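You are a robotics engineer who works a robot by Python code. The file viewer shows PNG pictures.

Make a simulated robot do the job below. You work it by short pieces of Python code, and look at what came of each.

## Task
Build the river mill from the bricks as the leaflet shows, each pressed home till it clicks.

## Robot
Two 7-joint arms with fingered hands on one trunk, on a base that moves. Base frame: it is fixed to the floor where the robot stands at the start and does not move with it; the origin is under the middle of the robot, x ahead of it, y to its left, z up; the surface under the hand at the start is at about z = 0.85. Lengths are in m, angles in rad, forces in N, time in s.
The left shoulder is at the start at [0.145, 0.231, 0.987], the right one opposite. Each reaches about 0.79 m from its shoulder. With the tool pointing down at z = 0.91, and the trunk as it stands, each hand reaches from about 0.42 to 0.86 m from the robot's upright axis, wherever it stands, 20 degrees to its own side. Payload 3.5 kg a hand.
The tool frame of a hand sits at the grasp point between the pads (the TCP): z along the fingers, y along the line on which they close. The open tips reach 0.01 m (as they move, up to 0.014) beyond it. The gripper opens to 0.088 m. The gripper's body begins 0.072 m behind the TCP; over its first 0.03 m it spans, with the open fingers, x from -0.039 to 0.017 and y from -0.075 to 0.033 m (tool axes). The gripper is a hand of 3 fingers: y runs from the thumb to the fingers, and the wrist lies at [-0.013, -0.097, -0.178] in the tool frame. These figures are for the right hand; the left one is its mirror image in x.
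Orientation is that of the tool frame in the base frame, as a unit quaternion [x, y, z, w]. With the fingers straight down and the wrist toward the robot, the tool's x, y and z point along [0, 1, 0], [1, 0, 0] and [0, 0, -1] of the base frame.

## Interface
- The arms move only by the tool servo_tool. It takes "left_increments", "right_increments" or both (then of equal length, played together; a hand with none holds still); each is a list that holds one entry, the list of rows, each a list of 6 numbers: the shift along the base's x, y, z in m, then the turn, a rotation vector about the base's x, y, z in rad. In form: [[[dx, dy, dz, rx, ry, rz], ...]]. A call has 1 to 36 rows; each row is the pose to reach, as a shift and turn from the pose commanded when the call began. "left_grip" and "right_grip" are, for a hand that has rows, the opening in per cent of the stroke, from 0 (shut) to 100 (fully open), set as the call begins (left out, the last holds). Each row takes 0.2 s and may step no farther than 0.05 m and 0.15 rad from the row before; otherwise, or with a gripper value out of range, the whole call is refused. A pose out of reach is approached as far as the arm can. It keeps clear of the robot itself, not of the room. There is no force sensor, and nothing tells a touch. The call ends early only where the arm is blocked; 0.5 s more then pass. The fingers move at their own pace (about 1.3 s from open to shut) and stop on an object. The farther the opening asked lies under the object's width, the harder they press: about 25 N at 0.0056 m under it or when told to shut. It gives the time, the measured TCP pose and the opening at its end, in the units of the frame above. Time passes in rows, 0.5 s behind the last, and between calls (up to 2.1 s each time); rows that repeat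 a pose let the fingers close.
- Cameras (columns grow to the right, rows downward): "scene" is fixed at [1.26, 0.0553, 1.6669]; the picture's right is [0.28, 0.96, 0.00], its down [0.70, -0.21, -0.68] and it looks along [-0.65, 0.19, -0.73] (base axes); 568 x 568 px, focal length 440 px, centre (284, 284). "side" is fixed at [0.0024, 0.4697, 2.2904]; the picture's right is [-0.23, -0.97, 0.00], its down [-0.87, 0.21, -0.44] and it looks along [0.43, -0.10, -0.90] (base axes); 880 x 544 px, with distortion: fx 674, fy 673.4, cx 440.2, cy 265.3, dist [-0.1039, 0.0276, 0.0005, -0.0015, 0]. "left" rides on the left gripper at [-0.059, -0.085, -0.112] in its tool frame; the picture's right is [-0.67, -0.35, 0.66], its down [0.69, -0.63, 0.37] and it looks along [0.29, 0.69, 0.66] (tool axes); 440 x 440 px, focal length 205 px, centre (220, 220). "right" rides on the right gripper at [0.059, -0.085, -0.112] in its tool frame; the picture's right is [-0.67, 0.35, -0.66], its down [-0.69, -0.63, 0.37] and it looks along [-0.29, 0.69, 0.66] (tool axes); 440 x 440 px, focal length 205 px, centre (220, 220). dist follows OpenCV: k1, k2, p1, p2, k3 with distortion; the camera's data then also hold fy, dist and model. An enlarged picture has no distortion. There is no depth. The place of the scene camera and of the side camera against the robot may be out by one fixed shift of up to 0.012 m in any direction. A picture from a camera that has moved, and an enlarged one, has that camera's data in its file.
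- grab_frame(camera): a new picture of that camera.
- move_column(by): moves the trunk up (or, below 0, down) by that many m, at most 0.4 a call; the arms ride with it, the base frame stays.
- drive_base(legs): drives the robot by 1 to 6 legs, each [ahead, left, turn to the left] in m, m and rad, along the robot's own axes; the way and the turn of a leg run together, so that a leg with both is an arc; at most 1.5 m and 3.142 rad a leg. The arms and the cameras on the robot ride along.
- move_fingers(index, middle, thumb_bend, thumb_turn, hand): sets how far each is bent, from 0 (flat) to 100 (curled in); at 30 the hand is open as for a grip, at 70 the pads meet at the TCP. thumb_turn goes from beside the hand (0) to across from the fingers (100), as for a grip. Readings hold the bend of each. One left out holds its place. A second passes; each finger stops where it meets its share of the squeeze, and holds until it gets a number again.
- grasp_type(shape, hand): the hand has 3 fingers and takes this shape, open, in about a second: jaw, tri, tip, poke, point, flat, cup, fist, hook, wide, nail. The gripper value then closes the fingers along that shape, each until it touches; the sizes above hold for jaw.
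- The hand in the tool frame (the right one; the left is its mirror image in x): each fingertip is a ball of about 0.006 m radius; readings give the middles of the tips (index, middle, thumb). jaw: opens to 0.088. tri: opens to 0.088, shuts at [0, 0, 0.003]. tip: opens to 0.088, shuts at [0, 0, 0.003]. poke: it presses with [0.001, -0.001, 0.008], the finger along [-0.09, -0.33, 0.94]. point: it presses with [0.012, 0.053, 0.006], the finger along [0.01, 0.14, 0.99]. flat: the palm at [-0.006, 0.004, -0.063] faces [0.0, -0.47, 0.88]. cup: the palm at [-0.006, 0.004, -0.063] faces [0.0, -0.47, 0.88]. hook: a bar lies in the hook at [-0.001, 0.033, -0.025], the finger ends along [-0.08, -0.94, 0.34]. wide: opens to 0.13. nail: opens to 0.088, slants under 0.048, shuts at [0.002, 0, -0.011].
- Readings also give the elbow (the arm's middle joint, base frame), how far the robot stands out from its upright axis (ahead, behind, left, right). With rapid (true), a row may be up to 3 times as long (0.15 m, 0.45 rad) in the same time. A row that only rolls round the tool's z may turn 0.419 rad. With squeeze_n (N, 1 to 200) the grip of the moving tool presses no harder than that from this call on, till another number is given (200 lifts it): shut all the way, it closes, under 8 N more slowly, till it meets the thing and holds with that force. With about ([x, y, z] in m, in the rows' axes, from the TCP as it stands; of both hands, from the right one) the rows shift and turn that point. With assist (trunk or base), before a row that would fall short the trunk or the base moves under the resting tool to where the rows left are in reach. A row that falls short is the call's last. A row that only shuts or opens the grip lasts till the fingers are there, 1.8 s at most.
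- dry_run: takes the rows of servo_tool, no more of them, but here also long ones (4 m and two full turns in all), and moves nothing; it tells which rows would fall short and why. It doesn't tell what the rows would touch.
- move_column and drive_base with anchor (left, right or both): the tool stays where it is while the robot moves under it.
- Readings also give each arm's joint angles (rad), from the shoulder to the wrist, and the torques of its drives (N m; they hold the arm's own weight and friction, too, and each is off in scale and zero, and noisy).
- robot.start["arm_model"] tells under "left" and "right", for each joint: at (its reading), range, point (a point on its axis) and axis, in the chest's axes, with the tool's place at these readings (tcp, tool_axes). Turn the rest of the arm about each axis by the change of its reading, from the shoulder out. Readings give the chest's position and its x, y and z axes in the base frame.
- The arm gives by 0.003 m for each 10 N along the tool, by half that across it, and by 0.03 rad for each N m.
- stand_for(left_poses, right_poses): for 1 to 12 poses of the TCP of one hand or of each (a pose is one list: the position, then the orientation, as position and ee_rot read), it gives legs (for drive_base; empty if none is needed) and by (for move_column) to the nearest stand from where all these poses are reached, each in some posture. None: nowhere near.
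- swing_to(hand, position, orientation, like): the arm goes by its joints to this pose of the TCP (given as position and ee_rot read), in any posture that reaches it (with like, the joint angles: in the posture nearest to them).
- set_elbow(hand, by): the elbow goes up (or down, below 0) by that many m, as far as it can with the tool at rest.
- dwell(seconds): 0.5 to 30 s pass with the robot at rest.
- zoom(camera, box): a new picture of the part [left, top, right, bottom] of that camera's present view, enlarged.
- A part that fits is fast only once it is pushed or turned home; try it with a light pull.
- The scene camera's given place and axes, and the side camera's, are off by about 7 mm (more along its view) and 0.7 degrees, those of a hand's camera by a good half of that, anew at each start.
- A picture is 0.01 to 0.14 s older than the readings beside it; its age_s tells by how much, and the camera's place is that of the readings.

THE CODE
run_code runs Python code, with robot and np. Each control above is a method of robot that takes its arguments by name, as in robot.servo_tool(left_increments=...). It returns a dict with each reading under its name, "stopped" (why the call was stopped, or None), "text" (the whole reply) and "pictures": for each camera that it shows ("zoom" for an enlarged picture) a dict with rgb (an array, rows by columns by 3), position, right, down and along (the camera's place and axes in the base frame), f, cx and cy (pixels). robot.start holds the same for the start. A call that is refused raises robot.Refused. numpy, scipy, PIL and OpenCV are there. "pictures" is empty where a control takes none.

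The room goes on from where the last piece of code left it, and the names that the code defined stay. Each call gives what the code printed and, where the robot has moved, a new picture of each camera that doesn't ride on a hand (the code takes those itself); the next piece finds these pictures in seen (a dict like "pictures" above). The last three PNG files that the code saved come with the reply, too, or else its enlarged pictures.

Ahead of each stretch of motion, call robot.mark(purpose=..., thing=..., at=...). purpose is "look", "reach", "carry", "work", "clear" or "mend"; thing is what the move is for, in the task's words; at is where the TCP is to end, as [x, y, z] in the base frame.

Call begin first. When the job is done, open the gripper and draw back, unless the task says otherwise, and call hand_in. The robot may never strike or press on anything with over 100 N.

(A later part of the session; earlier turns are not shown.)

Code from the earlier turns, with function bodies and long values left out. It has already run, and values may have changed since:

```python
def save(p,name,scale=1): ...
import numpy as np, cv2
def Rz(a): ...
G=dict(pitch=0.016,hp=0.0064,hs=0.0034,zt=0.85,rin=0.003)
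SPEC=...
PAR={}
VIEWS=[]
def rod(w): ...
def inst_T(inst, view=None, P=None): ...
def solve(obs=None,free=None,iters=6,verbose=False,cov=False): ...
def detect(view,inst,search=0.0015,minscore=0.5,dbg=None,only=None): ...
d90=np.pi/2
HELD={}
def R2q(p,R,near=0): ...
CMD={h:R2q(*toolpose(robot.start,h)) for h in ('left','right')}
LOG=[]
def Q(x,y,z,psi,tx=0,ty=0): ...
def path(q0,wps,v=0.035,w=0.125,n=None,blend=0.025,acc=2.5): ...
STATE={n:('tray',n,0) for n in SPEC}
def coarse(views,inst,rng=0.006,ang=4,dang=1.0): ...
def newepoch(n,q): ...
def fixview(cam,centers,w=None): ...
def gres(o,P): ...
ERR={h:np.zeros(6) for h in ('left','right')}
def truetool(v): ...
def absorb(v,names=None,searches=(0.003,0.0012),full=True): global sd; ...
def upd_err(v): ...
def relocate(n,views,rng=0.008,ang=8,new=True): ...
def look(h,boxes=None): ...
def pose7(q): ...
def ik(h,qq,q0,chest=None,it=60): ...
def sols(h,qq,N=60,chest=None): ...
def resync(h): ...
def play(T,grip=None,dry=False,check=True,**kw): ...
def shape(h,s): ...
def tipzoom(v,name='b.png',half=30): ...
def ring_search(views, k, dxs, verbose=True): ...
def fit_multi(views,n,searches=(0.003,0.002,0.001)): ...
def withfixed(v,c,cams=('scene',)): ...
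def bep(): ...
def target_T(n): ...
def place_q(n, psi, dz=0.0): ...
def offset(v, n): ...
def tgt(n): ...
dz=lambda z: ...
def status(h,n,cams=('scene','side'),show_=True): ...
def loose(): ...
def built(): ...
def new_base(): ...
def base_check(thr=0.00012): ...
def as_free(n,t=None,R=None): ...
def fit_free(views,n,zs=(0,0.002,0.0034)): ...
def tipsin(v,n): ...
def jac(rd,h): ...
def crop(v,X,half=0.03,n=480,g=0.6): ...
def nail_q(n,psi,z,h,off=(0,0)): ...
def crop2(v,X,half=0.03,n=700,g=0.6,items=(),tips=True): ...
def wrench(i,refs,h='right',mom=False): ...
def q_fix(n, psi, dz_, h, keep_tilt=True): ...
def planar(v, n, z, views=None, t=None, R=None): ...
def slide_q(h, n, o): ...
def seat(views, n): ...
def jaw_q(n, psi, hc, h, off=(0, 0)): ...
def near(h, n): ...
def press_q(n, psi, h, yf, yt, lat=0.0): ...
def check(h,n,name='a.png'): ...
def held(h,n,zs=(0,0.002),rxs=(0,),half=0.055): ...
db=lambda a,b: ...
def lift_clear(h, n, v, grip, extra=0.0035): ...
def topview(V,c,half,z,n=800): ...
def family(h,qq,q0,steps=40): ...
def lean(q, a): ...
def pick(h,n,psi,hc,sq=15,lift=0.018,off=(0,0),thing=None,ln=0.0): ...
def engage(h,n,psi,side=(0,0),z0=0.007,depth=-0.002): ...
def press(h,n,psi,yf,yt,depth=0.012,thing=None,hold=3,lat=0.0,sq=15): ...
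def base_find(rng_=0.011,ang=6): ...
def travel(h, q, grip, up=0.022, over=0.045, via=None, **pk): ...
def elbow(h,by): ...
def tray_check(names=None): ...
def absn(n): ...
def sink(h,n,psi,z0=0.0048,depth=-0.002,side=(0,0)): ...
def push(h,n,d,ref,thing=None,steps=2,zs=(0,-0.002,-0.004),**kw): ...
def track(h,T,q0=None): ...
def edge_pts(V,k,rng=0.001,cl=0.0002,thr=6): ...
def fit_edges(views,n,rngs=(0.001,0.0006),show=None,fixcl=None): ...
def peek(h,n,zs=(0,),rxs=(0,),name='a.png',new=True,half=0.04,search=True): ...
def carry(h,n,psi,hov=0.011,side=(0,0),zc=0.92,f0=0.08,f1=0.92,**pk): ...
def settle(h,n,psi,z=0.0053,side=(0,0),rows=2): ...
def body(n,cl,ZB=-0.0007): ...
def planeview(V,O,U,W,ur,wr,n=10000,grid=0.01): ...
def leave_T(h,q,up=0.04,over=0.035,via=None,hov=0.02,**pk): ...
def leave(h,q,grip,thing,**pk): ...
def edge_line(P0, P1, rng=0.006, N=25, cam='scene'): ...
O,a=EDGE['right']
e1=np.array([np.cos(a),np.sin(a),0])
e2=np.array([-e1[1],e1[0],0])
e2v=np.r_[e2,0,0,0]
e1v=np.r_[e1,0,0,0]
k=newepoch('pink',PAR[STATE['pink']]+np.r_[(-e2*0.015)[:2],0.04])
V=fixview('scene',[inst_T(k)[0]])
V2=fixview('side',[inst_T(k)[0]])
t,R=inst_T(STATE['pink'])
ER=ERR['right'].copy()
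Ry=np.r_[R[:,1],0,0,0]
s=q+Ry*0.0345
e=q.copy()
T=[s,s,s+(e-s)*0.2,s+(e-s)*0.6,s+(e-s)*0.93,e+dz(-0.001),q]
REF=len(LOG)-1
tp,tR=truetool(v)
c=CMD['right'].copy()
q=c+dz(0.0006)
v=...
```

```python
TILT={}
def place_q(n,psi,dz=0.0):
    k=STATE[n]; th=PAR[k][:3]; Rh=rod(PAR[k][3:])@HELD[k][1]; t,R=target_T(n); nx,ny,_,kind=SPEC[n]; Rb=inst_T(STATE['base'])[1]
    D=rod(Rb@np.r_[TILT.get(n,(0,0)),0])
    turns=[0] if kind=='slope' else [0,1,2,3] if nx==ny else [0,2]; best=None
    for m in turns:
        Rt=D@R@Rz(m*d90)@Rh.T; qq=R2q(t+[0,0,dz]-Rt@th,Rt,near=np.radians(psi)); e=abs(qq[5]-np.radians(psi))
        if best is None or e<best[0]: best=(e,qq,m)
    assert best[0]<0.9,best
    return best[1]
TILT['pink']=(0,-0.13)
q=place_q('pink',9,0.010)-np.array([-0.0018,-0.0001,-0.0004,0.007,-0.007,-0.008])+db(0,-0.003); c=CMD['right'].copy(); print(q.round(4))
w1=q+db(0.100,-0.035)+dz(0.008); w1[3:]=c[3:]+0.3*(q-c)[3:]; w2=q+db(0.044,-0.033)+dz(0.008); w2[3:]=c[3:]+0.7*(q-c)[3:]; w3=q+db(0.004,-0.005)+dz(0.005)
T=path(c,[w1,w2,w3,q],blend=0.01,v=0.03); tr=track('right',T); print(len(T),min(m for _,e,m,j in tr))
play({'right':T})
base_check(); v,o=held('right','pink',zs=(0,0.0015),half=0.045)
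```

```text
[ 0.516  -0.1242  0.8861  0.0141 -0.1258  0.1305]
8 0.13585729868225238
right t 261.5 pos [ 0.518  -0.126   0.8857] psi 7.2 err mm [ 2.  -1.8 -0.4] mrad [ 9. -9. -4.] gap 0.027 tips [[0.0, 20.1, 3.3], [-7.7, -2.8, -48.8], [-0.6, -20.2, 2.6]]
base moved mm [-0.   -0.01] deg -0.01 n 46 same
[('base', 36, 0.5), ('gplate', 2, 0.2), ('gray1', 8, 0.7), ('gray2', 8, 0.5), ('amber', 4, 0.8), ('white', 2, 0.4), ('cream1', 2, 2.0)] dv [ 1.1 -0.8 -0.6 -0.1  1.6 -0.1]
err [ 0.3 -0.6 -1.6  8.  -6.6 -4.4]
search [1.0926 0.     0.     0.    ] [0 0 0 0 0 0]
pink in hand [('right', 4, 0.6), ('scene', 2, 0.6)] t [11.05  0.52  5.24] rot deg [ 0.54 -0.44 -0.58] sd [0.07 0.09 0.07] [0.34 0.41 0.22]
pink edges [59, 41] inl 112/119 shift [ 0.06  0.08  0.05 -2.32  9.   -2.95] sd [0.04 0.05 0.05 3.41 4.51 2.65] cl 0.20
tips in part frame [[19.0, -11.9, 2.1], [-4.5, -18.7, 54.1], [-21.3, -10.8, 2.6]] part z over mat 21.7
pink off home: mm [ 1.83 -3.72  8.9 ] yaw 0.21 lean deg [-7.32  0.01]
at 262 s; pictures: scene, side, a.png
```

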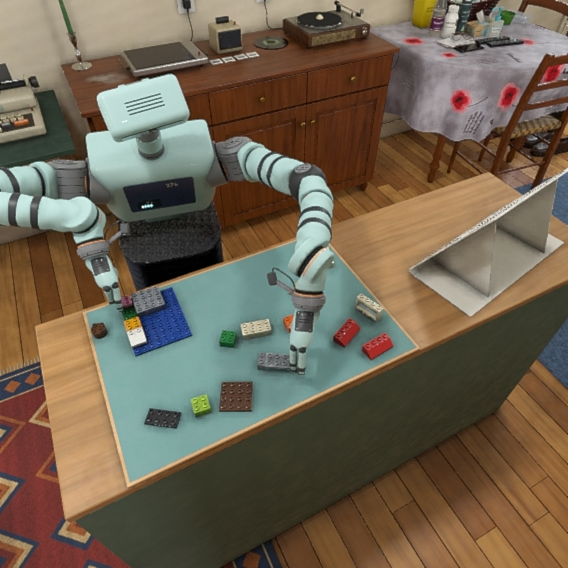

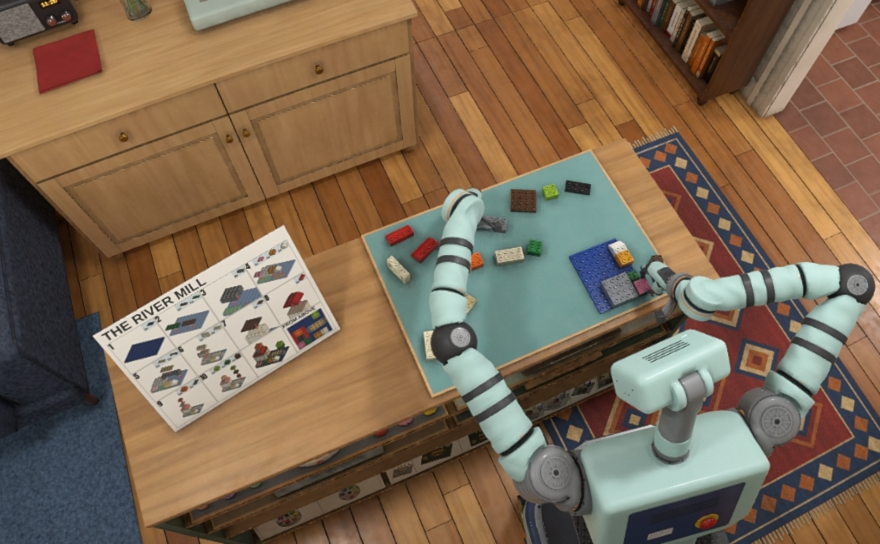

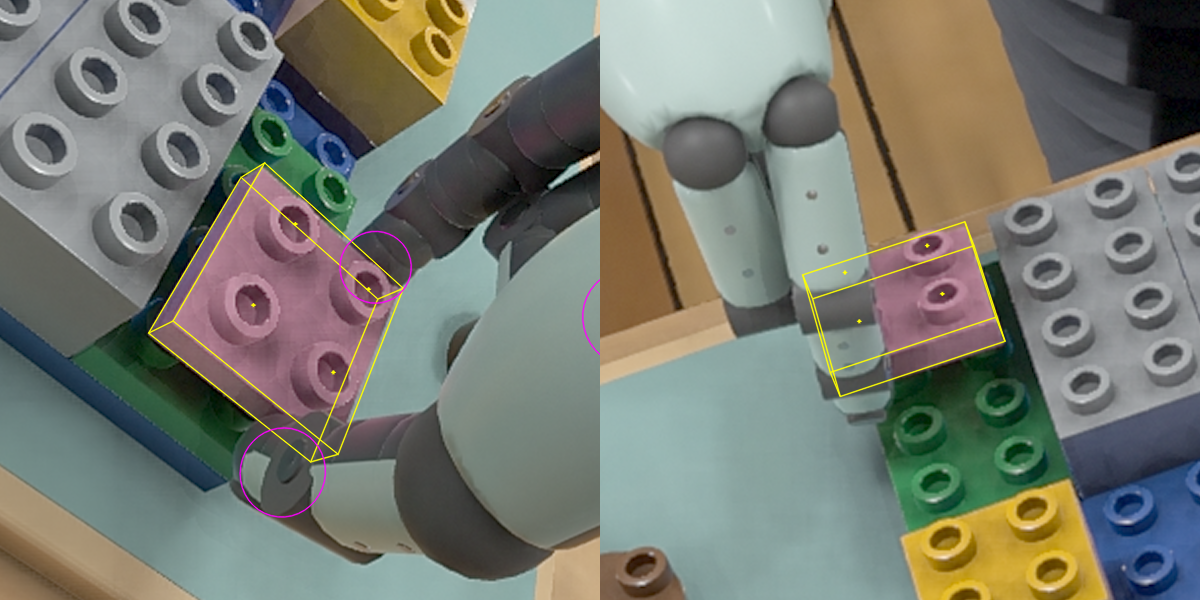

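```python
v,o=settle('right','pink',9,z=0.0068,side=(-0.0002,-0.0003))
```

```text
right t 262.3 pos [ 0.5145 -0.1236  0.8845] psi 7.2 err mm [ 1.1 -2.5  0.5] mrad [ 8. -7. -1.] gap 0.0272 tips [[0.0, 20.1, 3.3], [-7.7, -2.8, -48.8], [-0.6, -20.2, 2.6]]
[('base', 34, 0.4), ('gplate', 2, 0.5), ('gray1', 8, 0.4), ('gray2', 8, 0.5), ('amber', 4, 0.7), ('white', 2, 0.6), ('cream1', 1, 2.1)] dv [ 0.7  0.6 -0.8 -0.  -1.  -1.6]
err [-0.9 -0.6 -1.   8.  -3.6  0. ]
search [1.0791 0.     0.     0.    ] [0 0 0 0 0 0]
pink in hand [('right', 4, 0.5), ('scene', 2, 0.3)] t [11.12  0.6   5.2 ] rot deg [ 0.4  -0.29 -0.47] sd [0.07 0.09 0.07] [0.34 0.41 0.22]
pink edges [54, 39] inl 98/112 shift [ 0.1   0.06  0.06 -0.16 11.52 -3.39] sd [0.04 0.06 0.05 3.81 4.17 3.  ] cl 0.20
tips in part frame [[19.0, -12.0, 2.1], [-4.5, -18.5, 54.1], [-21.3, -11.0, 2.6]] part z over mat 20.2
pink off home: mm [-1.39 -0.07  7.36] yaw 0.17 lean deg [-7.28 -0.32]
at 262 s; pictures: scene, side, a.png
```

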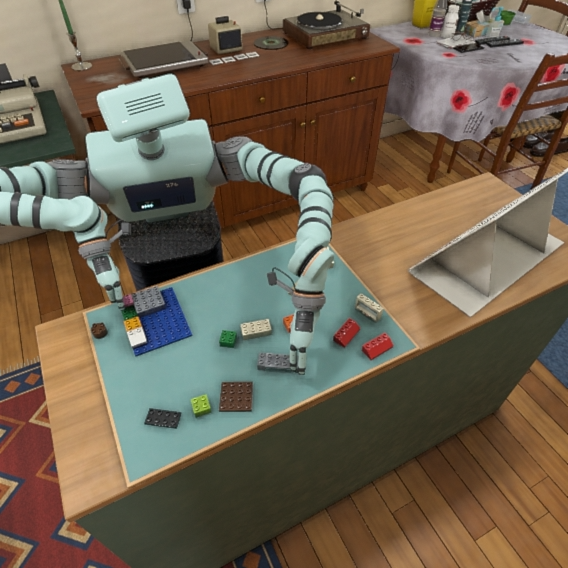

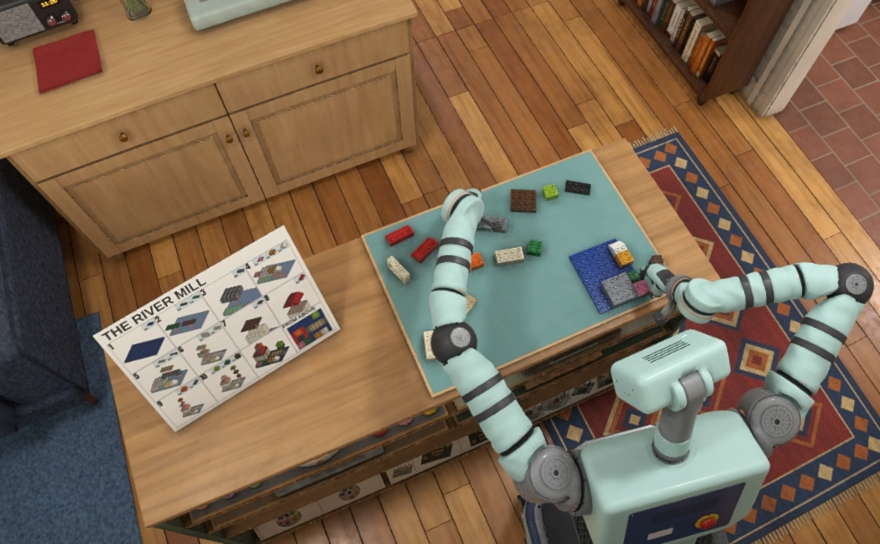

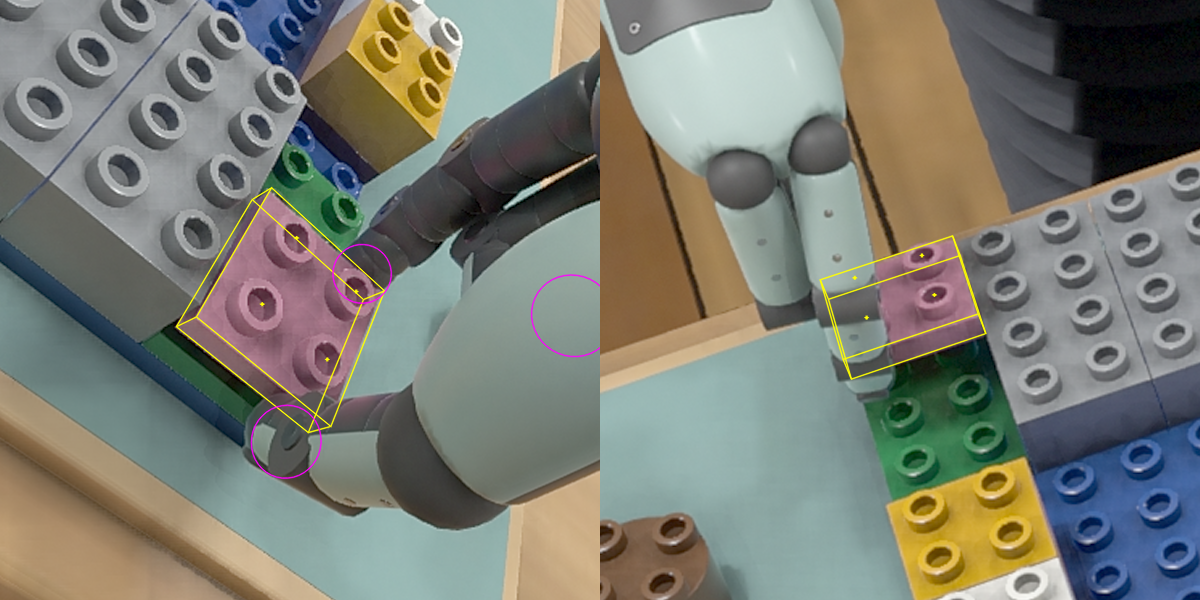

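```python
REF=len(LOG)-1; q=place_q('pink',9,0)-ERR['right']
play({'right':np.array([q+dz(0.006)+db(-0.0002,-0.0001),q+dz(0.003)+db(-0.0001,-0.0001)])}); print('force',wrench(len(LOG)-1,[REF],'right')[0])
base_check(); v=peek('right','pink',zs=(0,-0.001),new=False,half=0.035); o=offset(v,'pink')
```

```text
right t 263.0 pos [ 0.5143 -0.1218  0.8821] psi 7.0 err mm [-0.3 -0.9  2.4] mrad [ 6. -8. -2.] gap 0.0274 tips [[0.0, 20.1, 3.3], [-7.7, -2.8, -48.8], [1.0, -20.2, 3.4]]
force [-1.3 -0.3 -4.1]
base moved mm [0.04 0.28] deg -0.15 n 46 NEW
[('base', 34, 0.4), ('gplate', 2, 0.2), ('gray1', 8, 0.6), ('gray2', 8, 0.6), ('amber', 4, 0.8), ('white', 2, 1.1), ('cream1', 2, 1.6)] dv [-0.1  1.9  0.6 -0.7  0.  -0.4]
err [-1.  -0.1  0.8  8.8 -8.4 -2.4]
search [ 6.231e-01  0.000e+00 -6.000e-04 -6.980e-02] [ 0.     0.    -0.001  0.     0.     0.   ]
pink in hand [('right', 4, 0.8), ('scene', 2, 1.2)] t [11.31  0.67  4.17] rot deg [0.28 4.48 0.43] sd [0.07 0.09 0.07] [0.34 0.39 0.22]
pink edges [54, 40] inl 99/113 shift [ 0.01  0.01  0.02  1.66  6.65 -3.21] sd [0.04 0.06 0.05 3.68 4.27 2.92] cl 0.20
tips in part frame [[19.1, -11.7, 1.9], [-4.1, -14.5, 54.4], [-21.1, -9.7, 1.5]] part z over mat 18.7
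pink off home: mm [-0.18  0.16  5.88] yaw -0.90 lean deg [-7.88 -4.5 ]
at 263 s; pictures: scene, side, a.png
```

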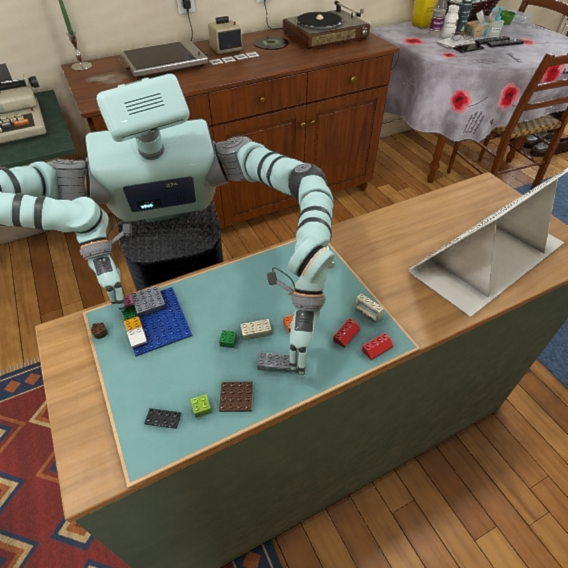

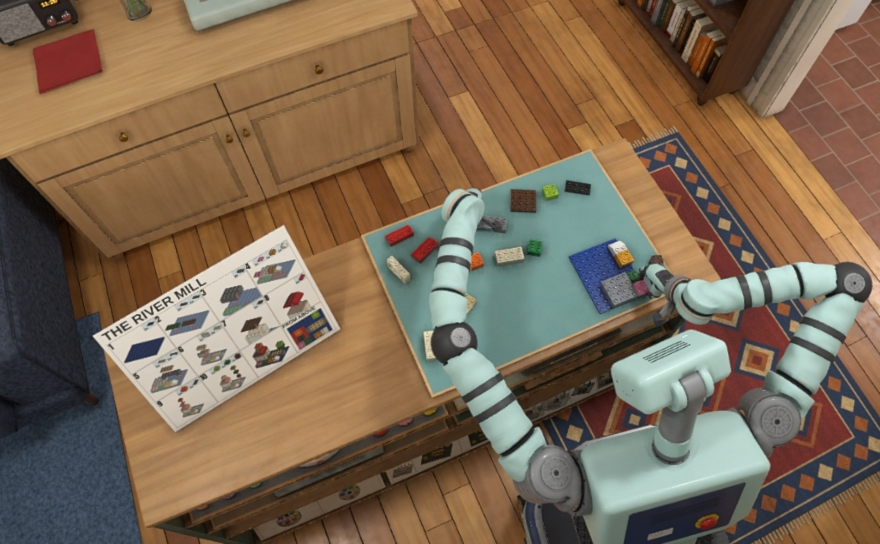

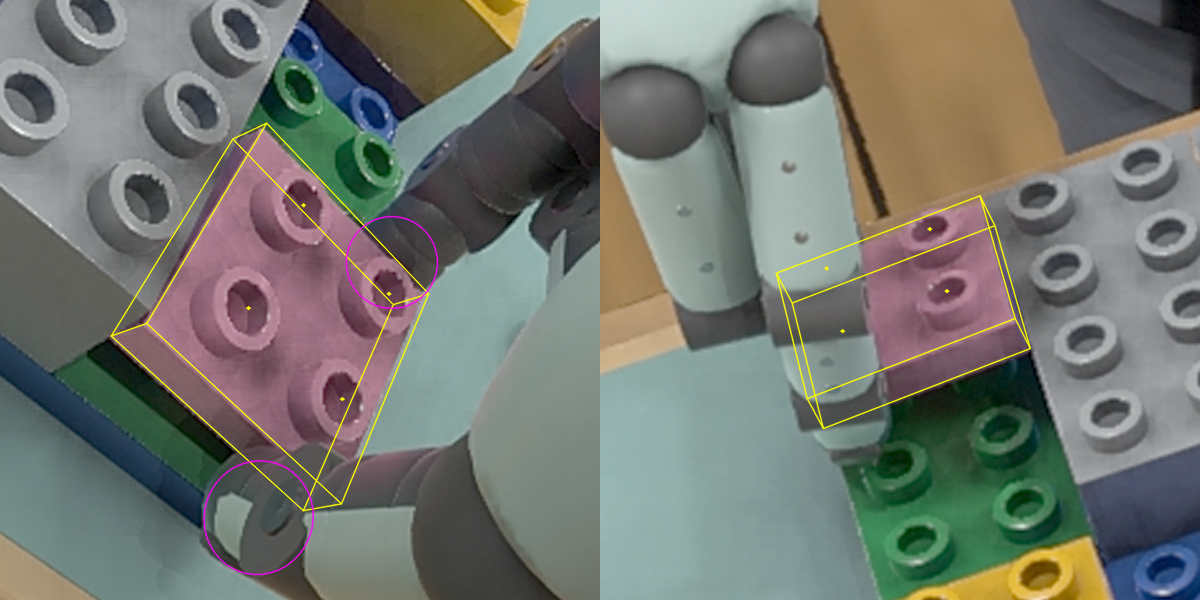

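```python
c=CMD['right'].copy(); ER=np.array([-0.001,-0.0004,-0.0008,0.008,-0.006,-0.003])
t,R=target_T('pink'); qh=Q(*(t+[0,0,0.0064+0.0034+0.009+0.0035+0.005]),9.3)-ER
robot.mark(purpose='work',thing='pink 2x2 plate',at=[float(x) for x in (qh+dz(-0.02))[:3]])
w=c+dz(0.020); w[3:]=c[3:]+0.5*(qh-c)[3:]
play({'right':np.array([c+dz(0.001),c+dz(0.003)+db(0,-0.001),c+dz(0.010)+db(0,-0.001),w,qh])},{'right':42})
base_check(); as_free('pink'); PAR[STATE['pink']][2]+=0.003
v=look('right'); absorb(v,absn('pink'),full=False); print(upd_err(v).round(4)); vv=withfixed(v,t,('scene','side')); fit_free(vv,'pink',zs=(0,0.0015)); fit_edges(vv[:2],'pink',fixcl=0.0002); offset(v,'pink'); tipsin(v,'pink')
save(np.hstack([crop2(V_,t+[0,0,0.008],0.035,600,items=[STATE['pink']]) for V_ in vv]),'a.png')
```

```text
right t 264.4 pos [ 0.5135 -0.1109  0.9   ] psi 9.5 err mm [-1.1 -1.6  1.4] mrad [ 8. -9.  0.] gap 0.0358 tips [[-0.1, 24.3, 3.0], [-7.1, -2.7, -40.7], [0.0, -25.0, 3.4]]
base moved mm [0.   0.01] deg -0.00 n 46 same
[('base', 40, 0.4), ('gplate', 1, 0.3), ('gray1', 8, 0.7), ('gray2', 8, 0.7), ('amber', 2, 0.5), ('white', 2, 0.5), ('arch', 4, 0.4), ('cream1', 4, 0.7), ('green', 4, 0.7)] dv [ 0.1  0.9 -0.2  0.2 -1.9  1.1]
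[-0.0012  0.0005 -0.0002  0.0086 -0.007   0.0005]
pink score 1.33 [('right', 3, 1.1), ('scene', 1, 0.7), ('side', 4, 1.3)] sd z 0.09
pink off home: mm [-0.07 -1.26  4.05] yaw -2.76 lean deg [ 0.23 -0.78]
pink edges [46, 51] inl 95/112 shift [ 0.01  0.09 -0.02  3.16 -1.54 -0.74] sd [0.06 0.05 0.06 4.78 4.12 2.81] cl 0.20
pink off home: mm [-0.04 -1.17  4.03] yaw -2.80 lean deg [ 0.11 -0.94]
tips in part frame [[24.1, 3.6, 20.9], [-2.7, -4.1, 64.6], [-25.1, 1.1, 20.3]] part z over mat 16.8
at 264 s; pictures: scene, side, a.png
```

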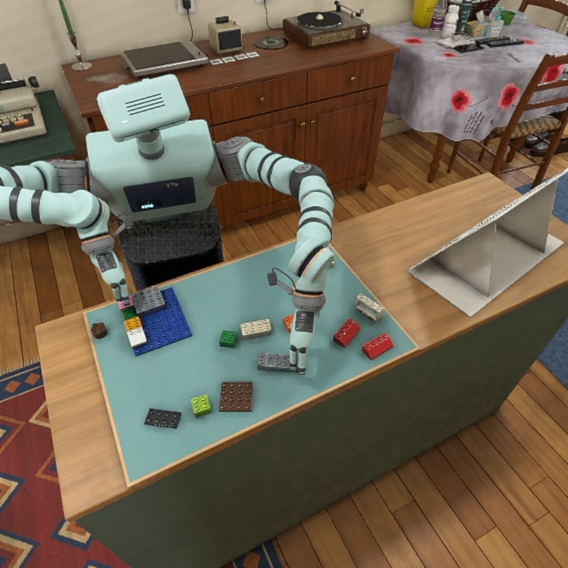

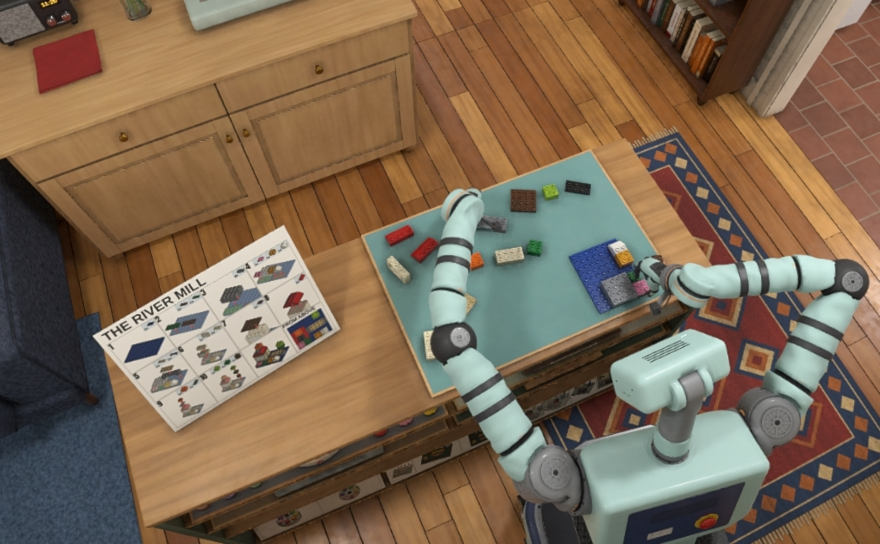

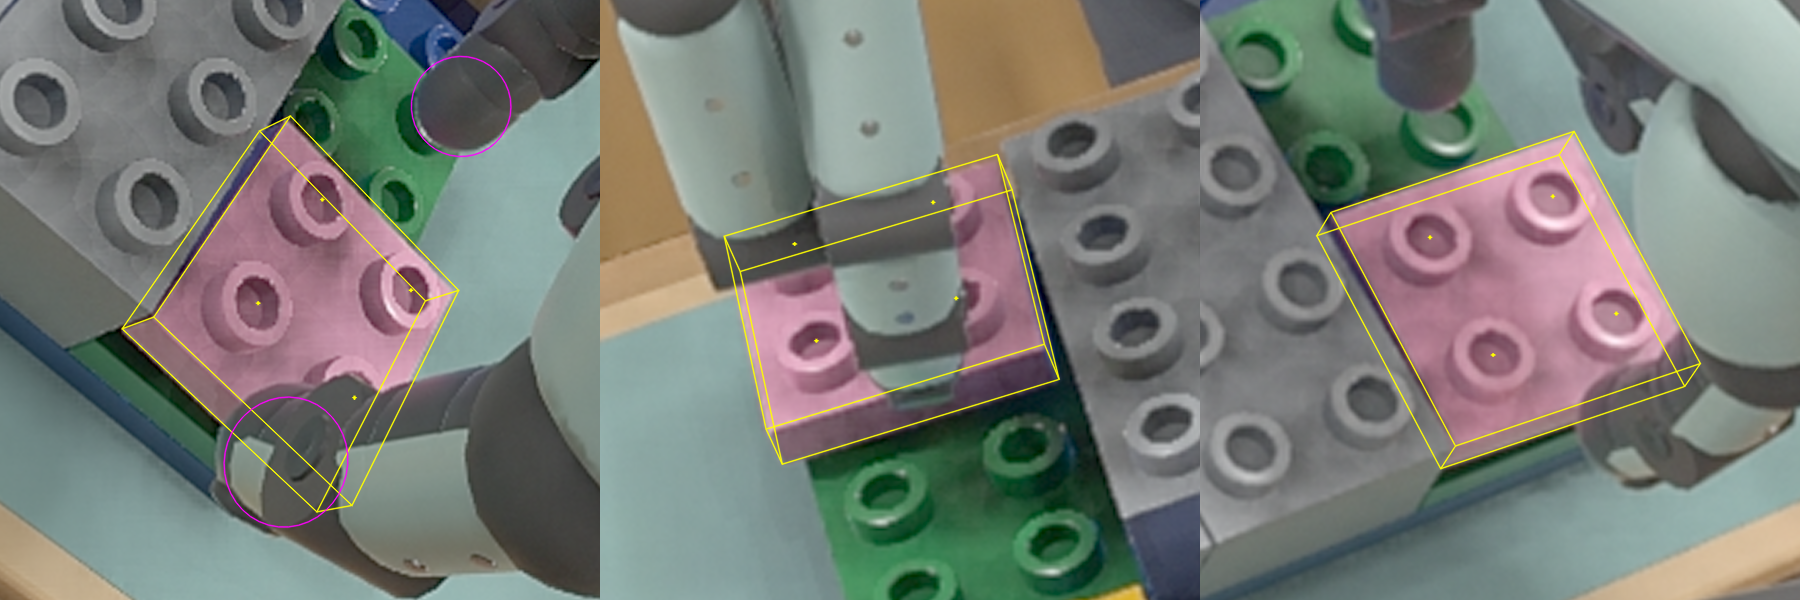

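```python
t,R=inst_T(STATE['pink']); t0,R0h=target_T('pink'); ER=ERR['right'].copy(); yaw=np.degrees(np.arctan2(R[1,0],R[0,0])); yaw0=np.degrees(np.arctan2(R0h[1,0],R0h[0,0])); c=CMD['right'].copy(); REF=len(LOG)-1
q=Q(*(t+R@[0.0008,-0.0004,0]+[0,0,0.0172]),yaw)-ER; m=q.copy(); m[2]=c[2]
play({'right':np.array([c+(m-c)*0.5,m,m,q+dz(0.002),q+dz(-0.0012)])},{'right':10},squeeze_n=3); print('force',wrench(len(LOG)-1,[REF],'right')[0])
def see(h,n,cams=('scene','side'),zs=(0,-0.0015),half=0.035):
    v=look(h); absorb(v,absn(n),full=False); print('err',((R2q(*truetool(v),near=CMD[h][5])-CMD[h])*1e3).round(1)); t,R=inst_T(STATE[n]); as_free(n,t,R); vv=withfixed(v,t+[0,0,SPEC[n][2]*G['hp']],cams); v['vv']=vv
    k=STATE[n]; b0=PAR[k].copy(); best=None
    for z in zs:
        PAR[k][:]=b0+dz(z); b=coarse(vv,k,0.003,4,1.0)
        if best is None or b[0]>best[0][0]: best=(b,z)
    b,z=best; PAR[k][:]=b0+dz(z); PAR[k][:3]+=inst_T(k)[1]@[b[1],b[2],0]; PAR[k][5]+=b[3]
    for s in (0.002,0.001):
        ob=[o for V in vv for o in [detect(V,k,s)] if o]
        if ob: solve(ob,free=lambda kk:kk==k,iters=10)
    print('score %.2f'%b[0],[(VIEWS[o['view']]['cam'],len(o['idx']),float(np.abs(gres(o,PAR)).max().round(1))) for o in ob])
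    if SPEC[n][3]!='round': fit_edges(vv,n,fixcl=0.0002)
    o=offset(v,n); tipsin(v,n); save(np.hstack([crop2(V_,t+[0,0,0.008],half,600,items=[k]) for V_ in vv]),'a.png'); return v,o
v,o=see('right','pink')
```

```text
right t 265.9 pos [ 0.5151 -0.113   0.8926] psi 6.5 err mm [-0.7 -1.3  1.8] mrad [ 7. -6.  1.] gap 0.0123 tips [[1.0, 10.9, 3.5], [-7.1, -2.7, -40.7], [-0.3, -10.9, 1.5]]
force [-0.3 -1.1 -1.7]
[('base', 40, 0.4), ('gray1', 8, 0.6), ('gray2', 8, 0.8), ('amber', 4, 0.6), ('white', 2, 0.5), ('arch', 1, 0.9), ('big', 2, 1.1), ('green', 4, 0.8)] dv [ 0.5 -0.5  0.3 -0.1 -0.4 -0.2]
err [-1.5 -0.1  0.1  6.7 -3.7  0.2]
score 0.65 [('right', 1, 0.0)]
pink edges [47, 43, 46] inl 125/145 shift [ 0.33 -0.22 -0.18 -1.55 -4.82  7.27] sd [0.07 0.06 0.07 5.43 5.2  3.28] cl 0.20
pink off home: mm [ 0.56 -1.83  4.22] yaw -2.38 lean deg [-0.01 -0.97]
tips in part frame [[10.7, 0.8, 12.6], [-2.8, -6.4, 57.0], [-11.1, -0.3, 14.7]] part z over mat 17.0
at 266 s; pictures: scene, side, a.png
```

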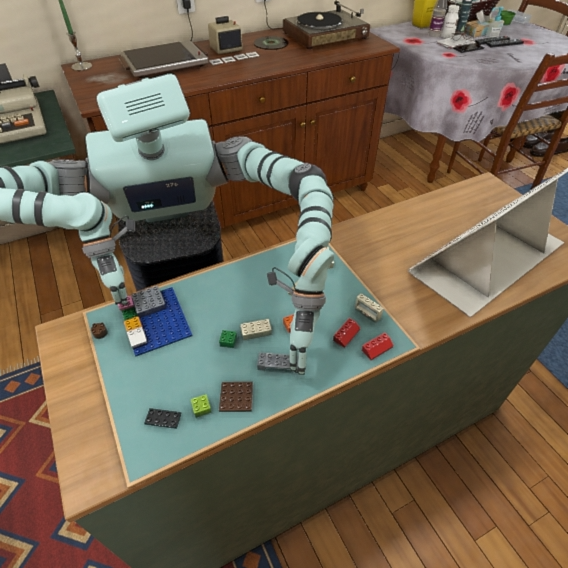

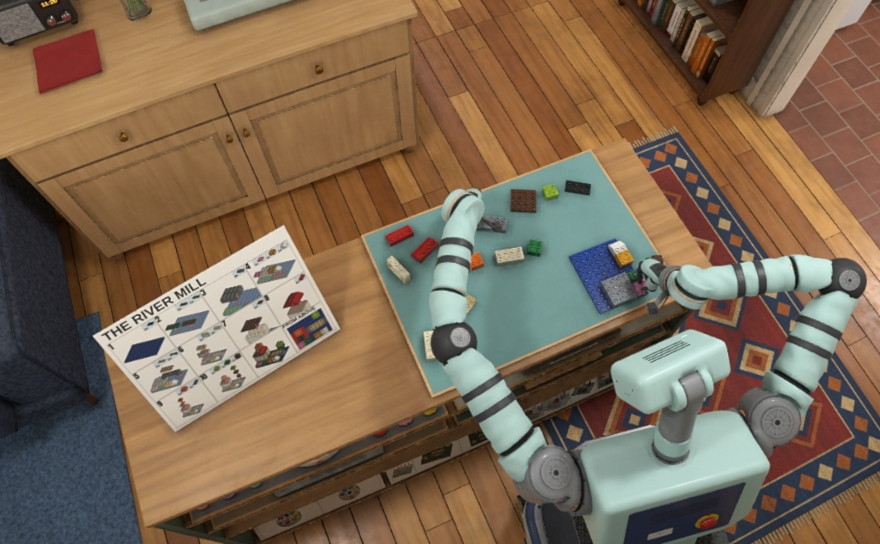

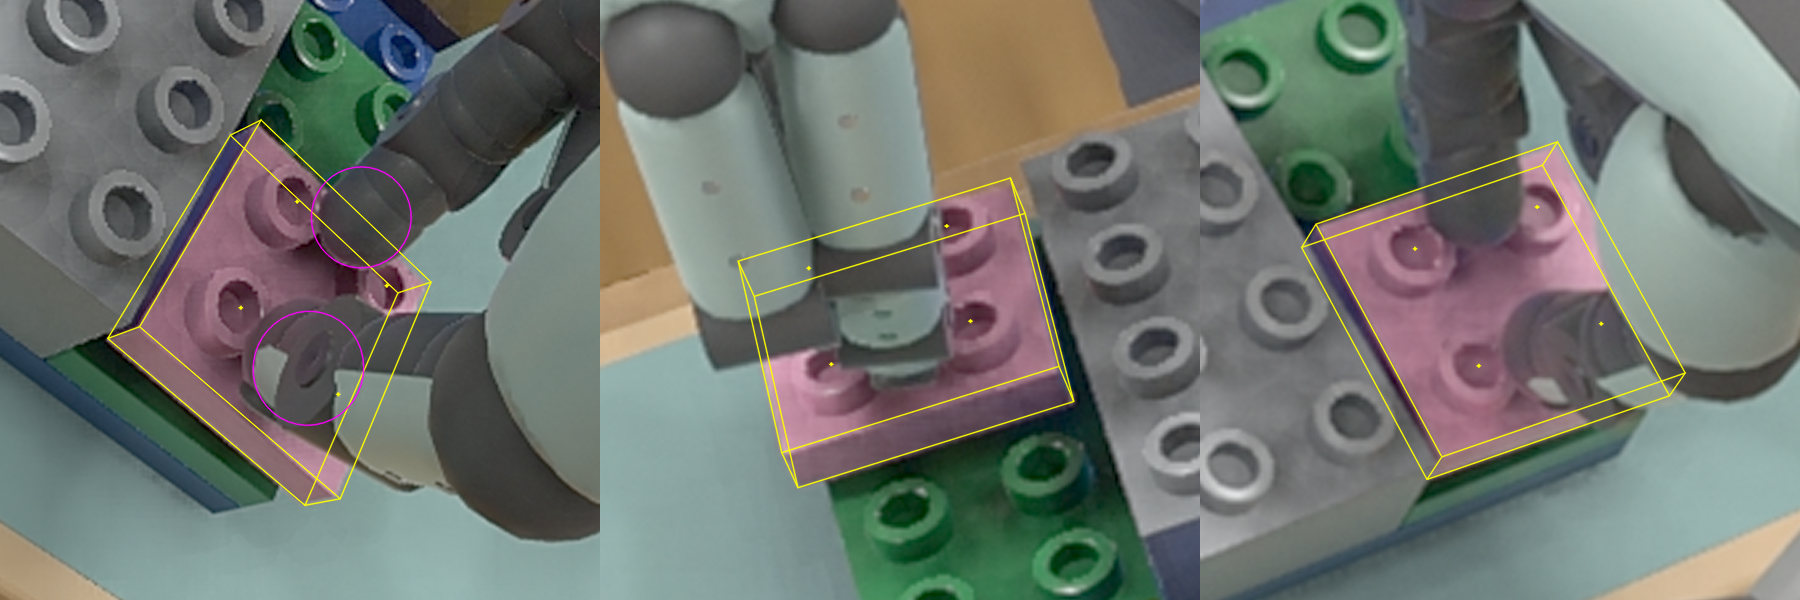

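```python
c=CMD['right'].copy(); q=slide_q('right','pink',o)+db(0,0.0003)+dz(-0.0008)
play({'right':np.array([c+(q-c)*0.5,q])}); print('force',wrench(len(LOG)-1,[REF],'right')[0])
base_check(); PAR[STATE['pink']][:2]=target_T('pink')[0][:2]+0.3*(PAR[STATE['pink']][:2]-target_T('pink')[0][:2]); v,o=see('right','pink')
```

```text
right t 266.8 pos [ 0.5143 -0.1095  0.893 ] psi 8.4 err mm [-0.6  0.2  3. ] mrad [ 4. -9. -6.] gap 0.0094 tips [[0.9, 8.8, 3.7], [-6.5, -2.5, -44.3], [0.4, -9.2, 2.3]]
force [-2.  -0.7 -5. ]
base moved mm [0.   0.01] deg -0.00 n 46 same
[('base', 39, 0.4), ('gplate', 1, 0.5), ('gray1', 8, 0.8), ('gray2', 8, 0.7), ('amber', 4, 0.6), ('white', 2, 0.4), ('arch', 2, 0.9), ('cream1', 2, 0.9), ('big', 3, 1.4), ('green', 4, 1.1)] dv [ 0.6  1.1  0.6  0.6 -1.3  0.2]
err [-1.  -0.5  0.7  4.9 -5.9 -6.3]
score 0.43 []
pink edges [49, 43, 48] inl 133/147 shift [ 1.000e-02  2.400e-01 -6.000e-02  9.000e-02  3.730e+00  2.732e+01] sd [0.08 0.06 0.08 5.28 5.59 3.16] cl 0.20
pink off home: mm [ 0.49 -0.93  4.14] yaw 1.19 lean deg [ 0.2  -1.01]
tips in part frame [[8.5, 1.2, 12.3], [-3.1, -4.8, 60.4], [-9.5, 1.3, 13.6]] part z over mat 17.0
at 267 s; pictures: scene, side, a.png
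```

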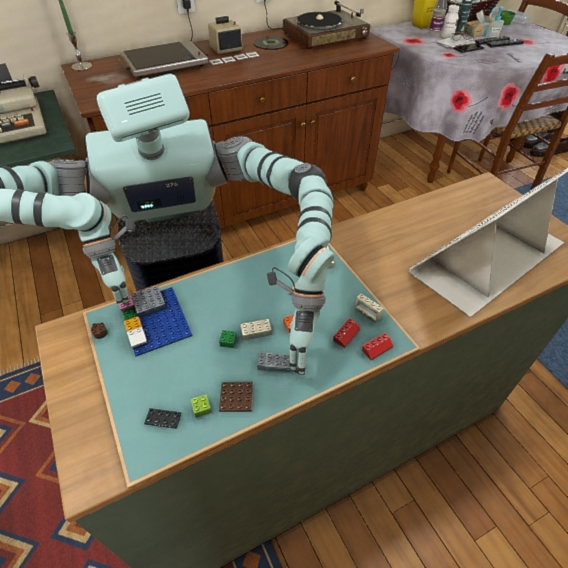

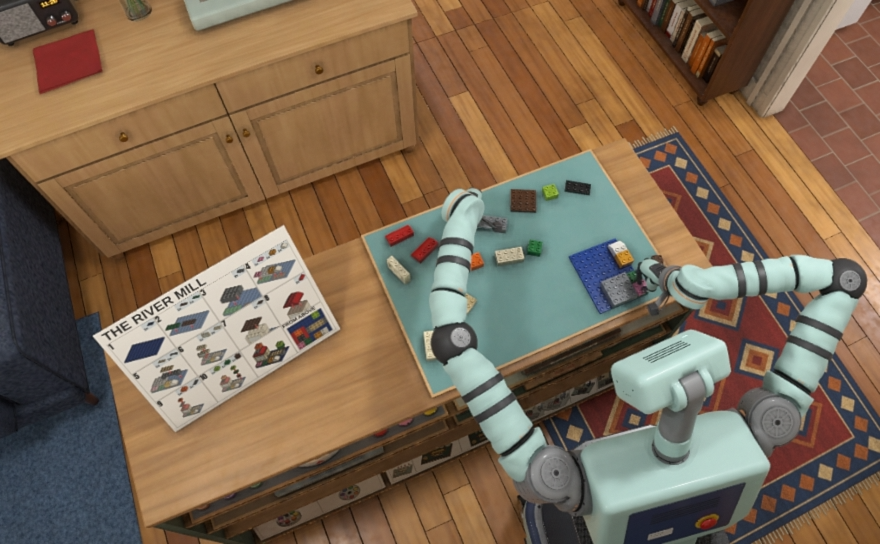

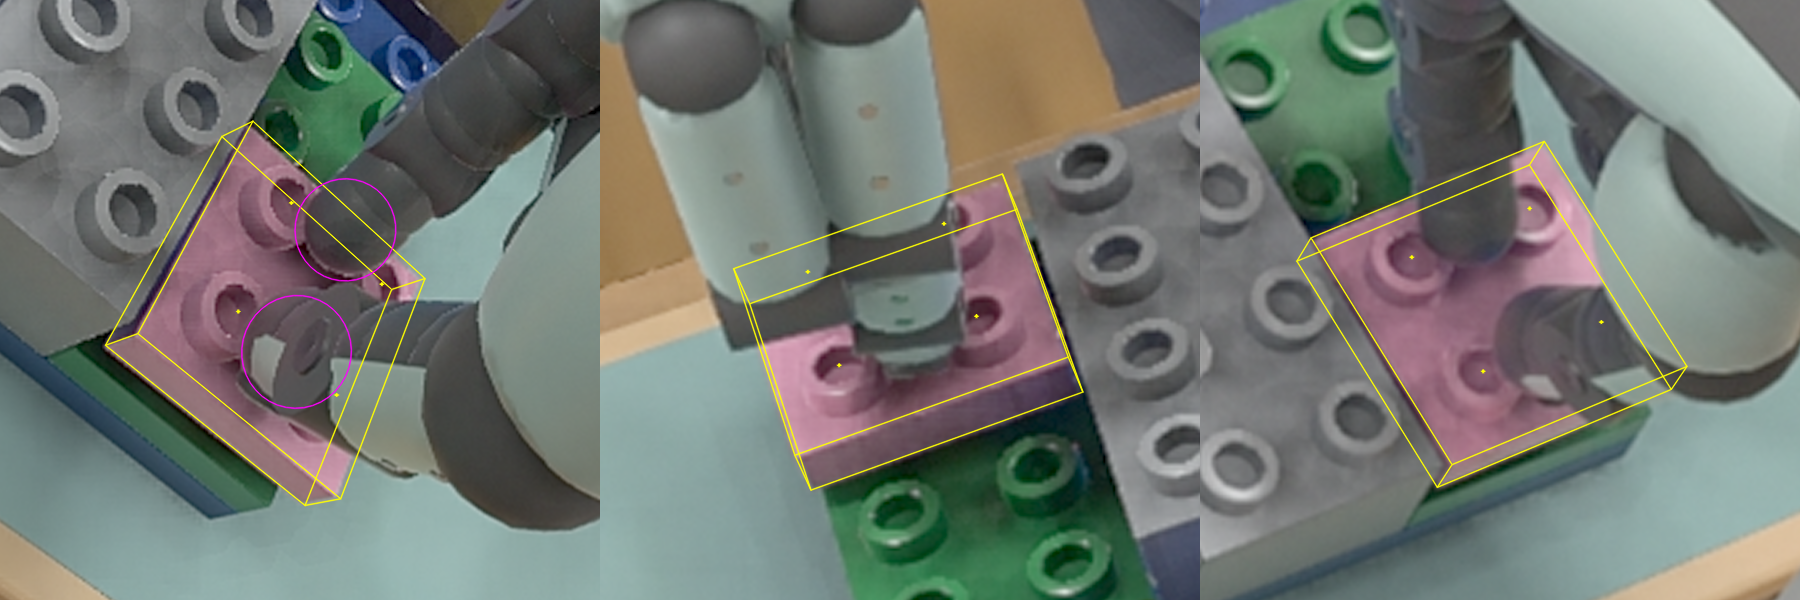

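```python
c=CMD['right'].copy(); q=slide_q('right','pink',(o[0],o[1]*0.5))+db(-0.0002,0.0003)+dz(0.0003)
play({'right':np.array([c+(q-c)*0.5,q])}); print('force',wrench(len(LOG)-1,[REF],'right')[0])
base_check(); PAR[STATE['pink']][:2]=target_T('pink')[0][:2]+0.3*(PAR[STATE['pink']][:2]-target_T('pink')[0][:2]); v,o=see('right','pink')
```

```text
right t 267.7 pos [ 0.5148 -0.1102  0.8911] psi 8.0 err mm [ 0.7 -1.6  0.8] mrad [ 4. -9. -3.] gap 0.0088 tips [[0.9, 8.8, 3.7], [-6.6, -3.6, -42.6], [0.4, -9.2, 2.3]]
force [-1.5 -0.1 -3.6]
base moved mm [-0.08 -0.3 ] deg 0.18 n 46 NEW
[('base', 38, 0.5), ('gray1', 8, 0.6), ('gray2', 8, 0.7), ('amber', 3, 0.3), ('white', 2, 0.5), ('arch', 2, 0.3), ('cream1', 2, 1.3), ('green', 4, 0.8)] dv [-0.2  0.4 -0.3 -1.1 -1.2  0.1]
err [-1.5 -0.7 -0.   3.9 -6.8 -4.7]
score 0.40 []
pink edges [46, 45, 41] inl 115/139 shift [  0.17  -1.09   0.81 -75.74 -19.64 -14.02] sd [0.09 0.06 0.09 7.9  7.34 3.6 ] cl 0.20
pink off home: mm [ 0.11 -0.04  3.47] yaw 0.20 lean deg [-0.21  3.45]
tips in part frame [[7.7, 1.0, 12.6], [-4.7, -8.7, 58.5], [-10.3, 1.0, 14.1]] part z over mat 16.3
at 268 s; pictures: scene, side, a.png
```

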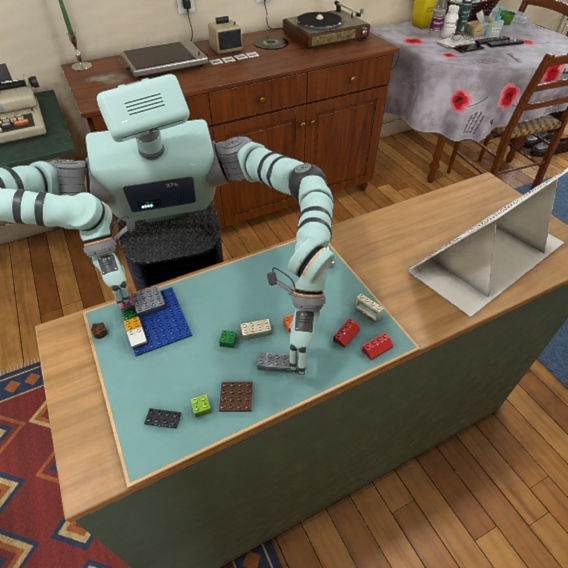

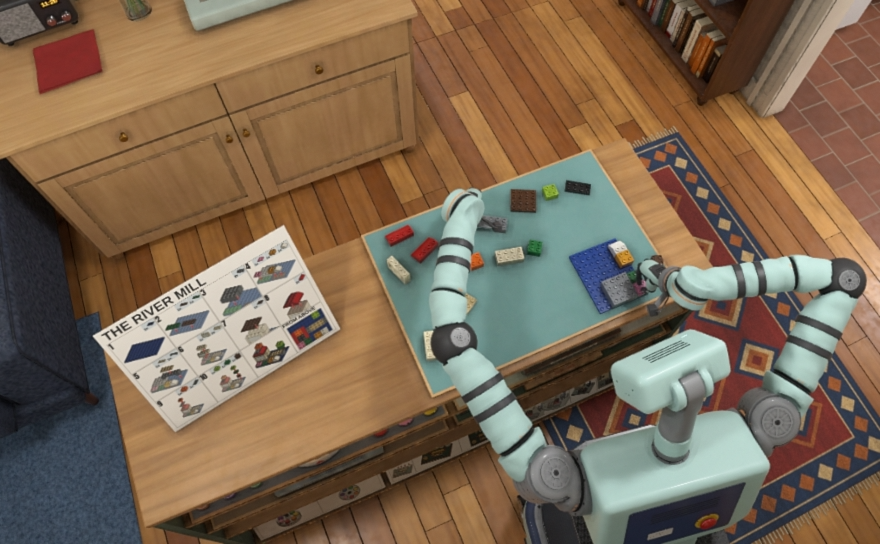

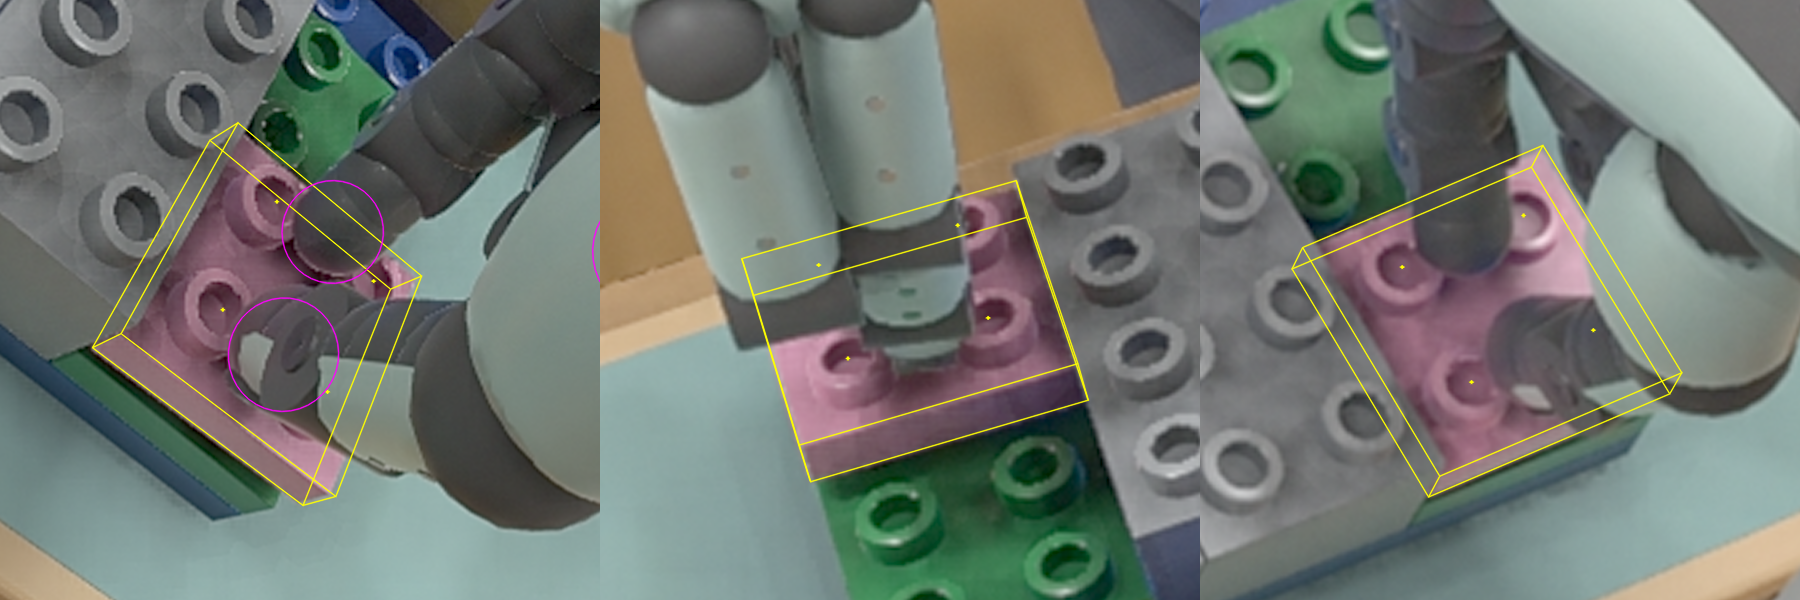

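```python
c=CMD['right'].copy(); q=c+db(0,-0.0013)+dz(-0.0025)
play({'right':np.array([c+db(0,-0.001),q])}); print('force',wrench(len(LOG)-1,[REF],'right')[0])
base_check(); PAR[STATE['pink']][3:5]*=0.5; v,o=see('right','pink',zs=(0,-0.0007,-0.0015,-0.003))
```

```text
right t 268.6 pos [ 0.5151 -0.1103  0.8903] psi 8.0 err mm [ 0.8 -0.5  2.5] mrad [  5. -12.  -3.] gap 0.0089 tips [[0.9, 8.8, 3.7], [-6.6, -3.6, -42.6], [0.4, -9.2, 2.3]]
force [-0.7 -0.7 -6.2]
base moved mm [-0.01  0.  ] deg -0.00 n 46 same
[('base', 40, 0.4), ('gplate', 1, 0.4), ('gray1', 8, 0.6), ('gray2', 8, 0.7), ('amber', 3, 0.4), ('white', 2, 0.4), ('arch', 2, 0.7), ('cream1', 2, 0.7), ('big', 2, 0.8), ('green', 4, 1.0)] dv [ 0.8  0.   0.1 -0.5 -1.8 -1.1]
err [-1.2  0.3  1.6  4.6 -7.8 -3.8]
score 0.43 []
pink edges [44, 46, 38] inl 114/135 shift [ -0.1    0.03   0.33 -10.3   12.24  -1.48] sd [0.07 0.06 0.08 7.06 5.62 3.55] cl 0.20
pink off home: mm [0.01 0.01 3.11] yaw 0.10 lean deg [0.69 2.19]
tips in part frame [[8.1, 0.9, 12.2], [-5.1, -7.8, 58.0], [-9.9, 0.9, 13.4]] part z over mat 15.9
at 269 s; pictures: scene, side, a.png
```

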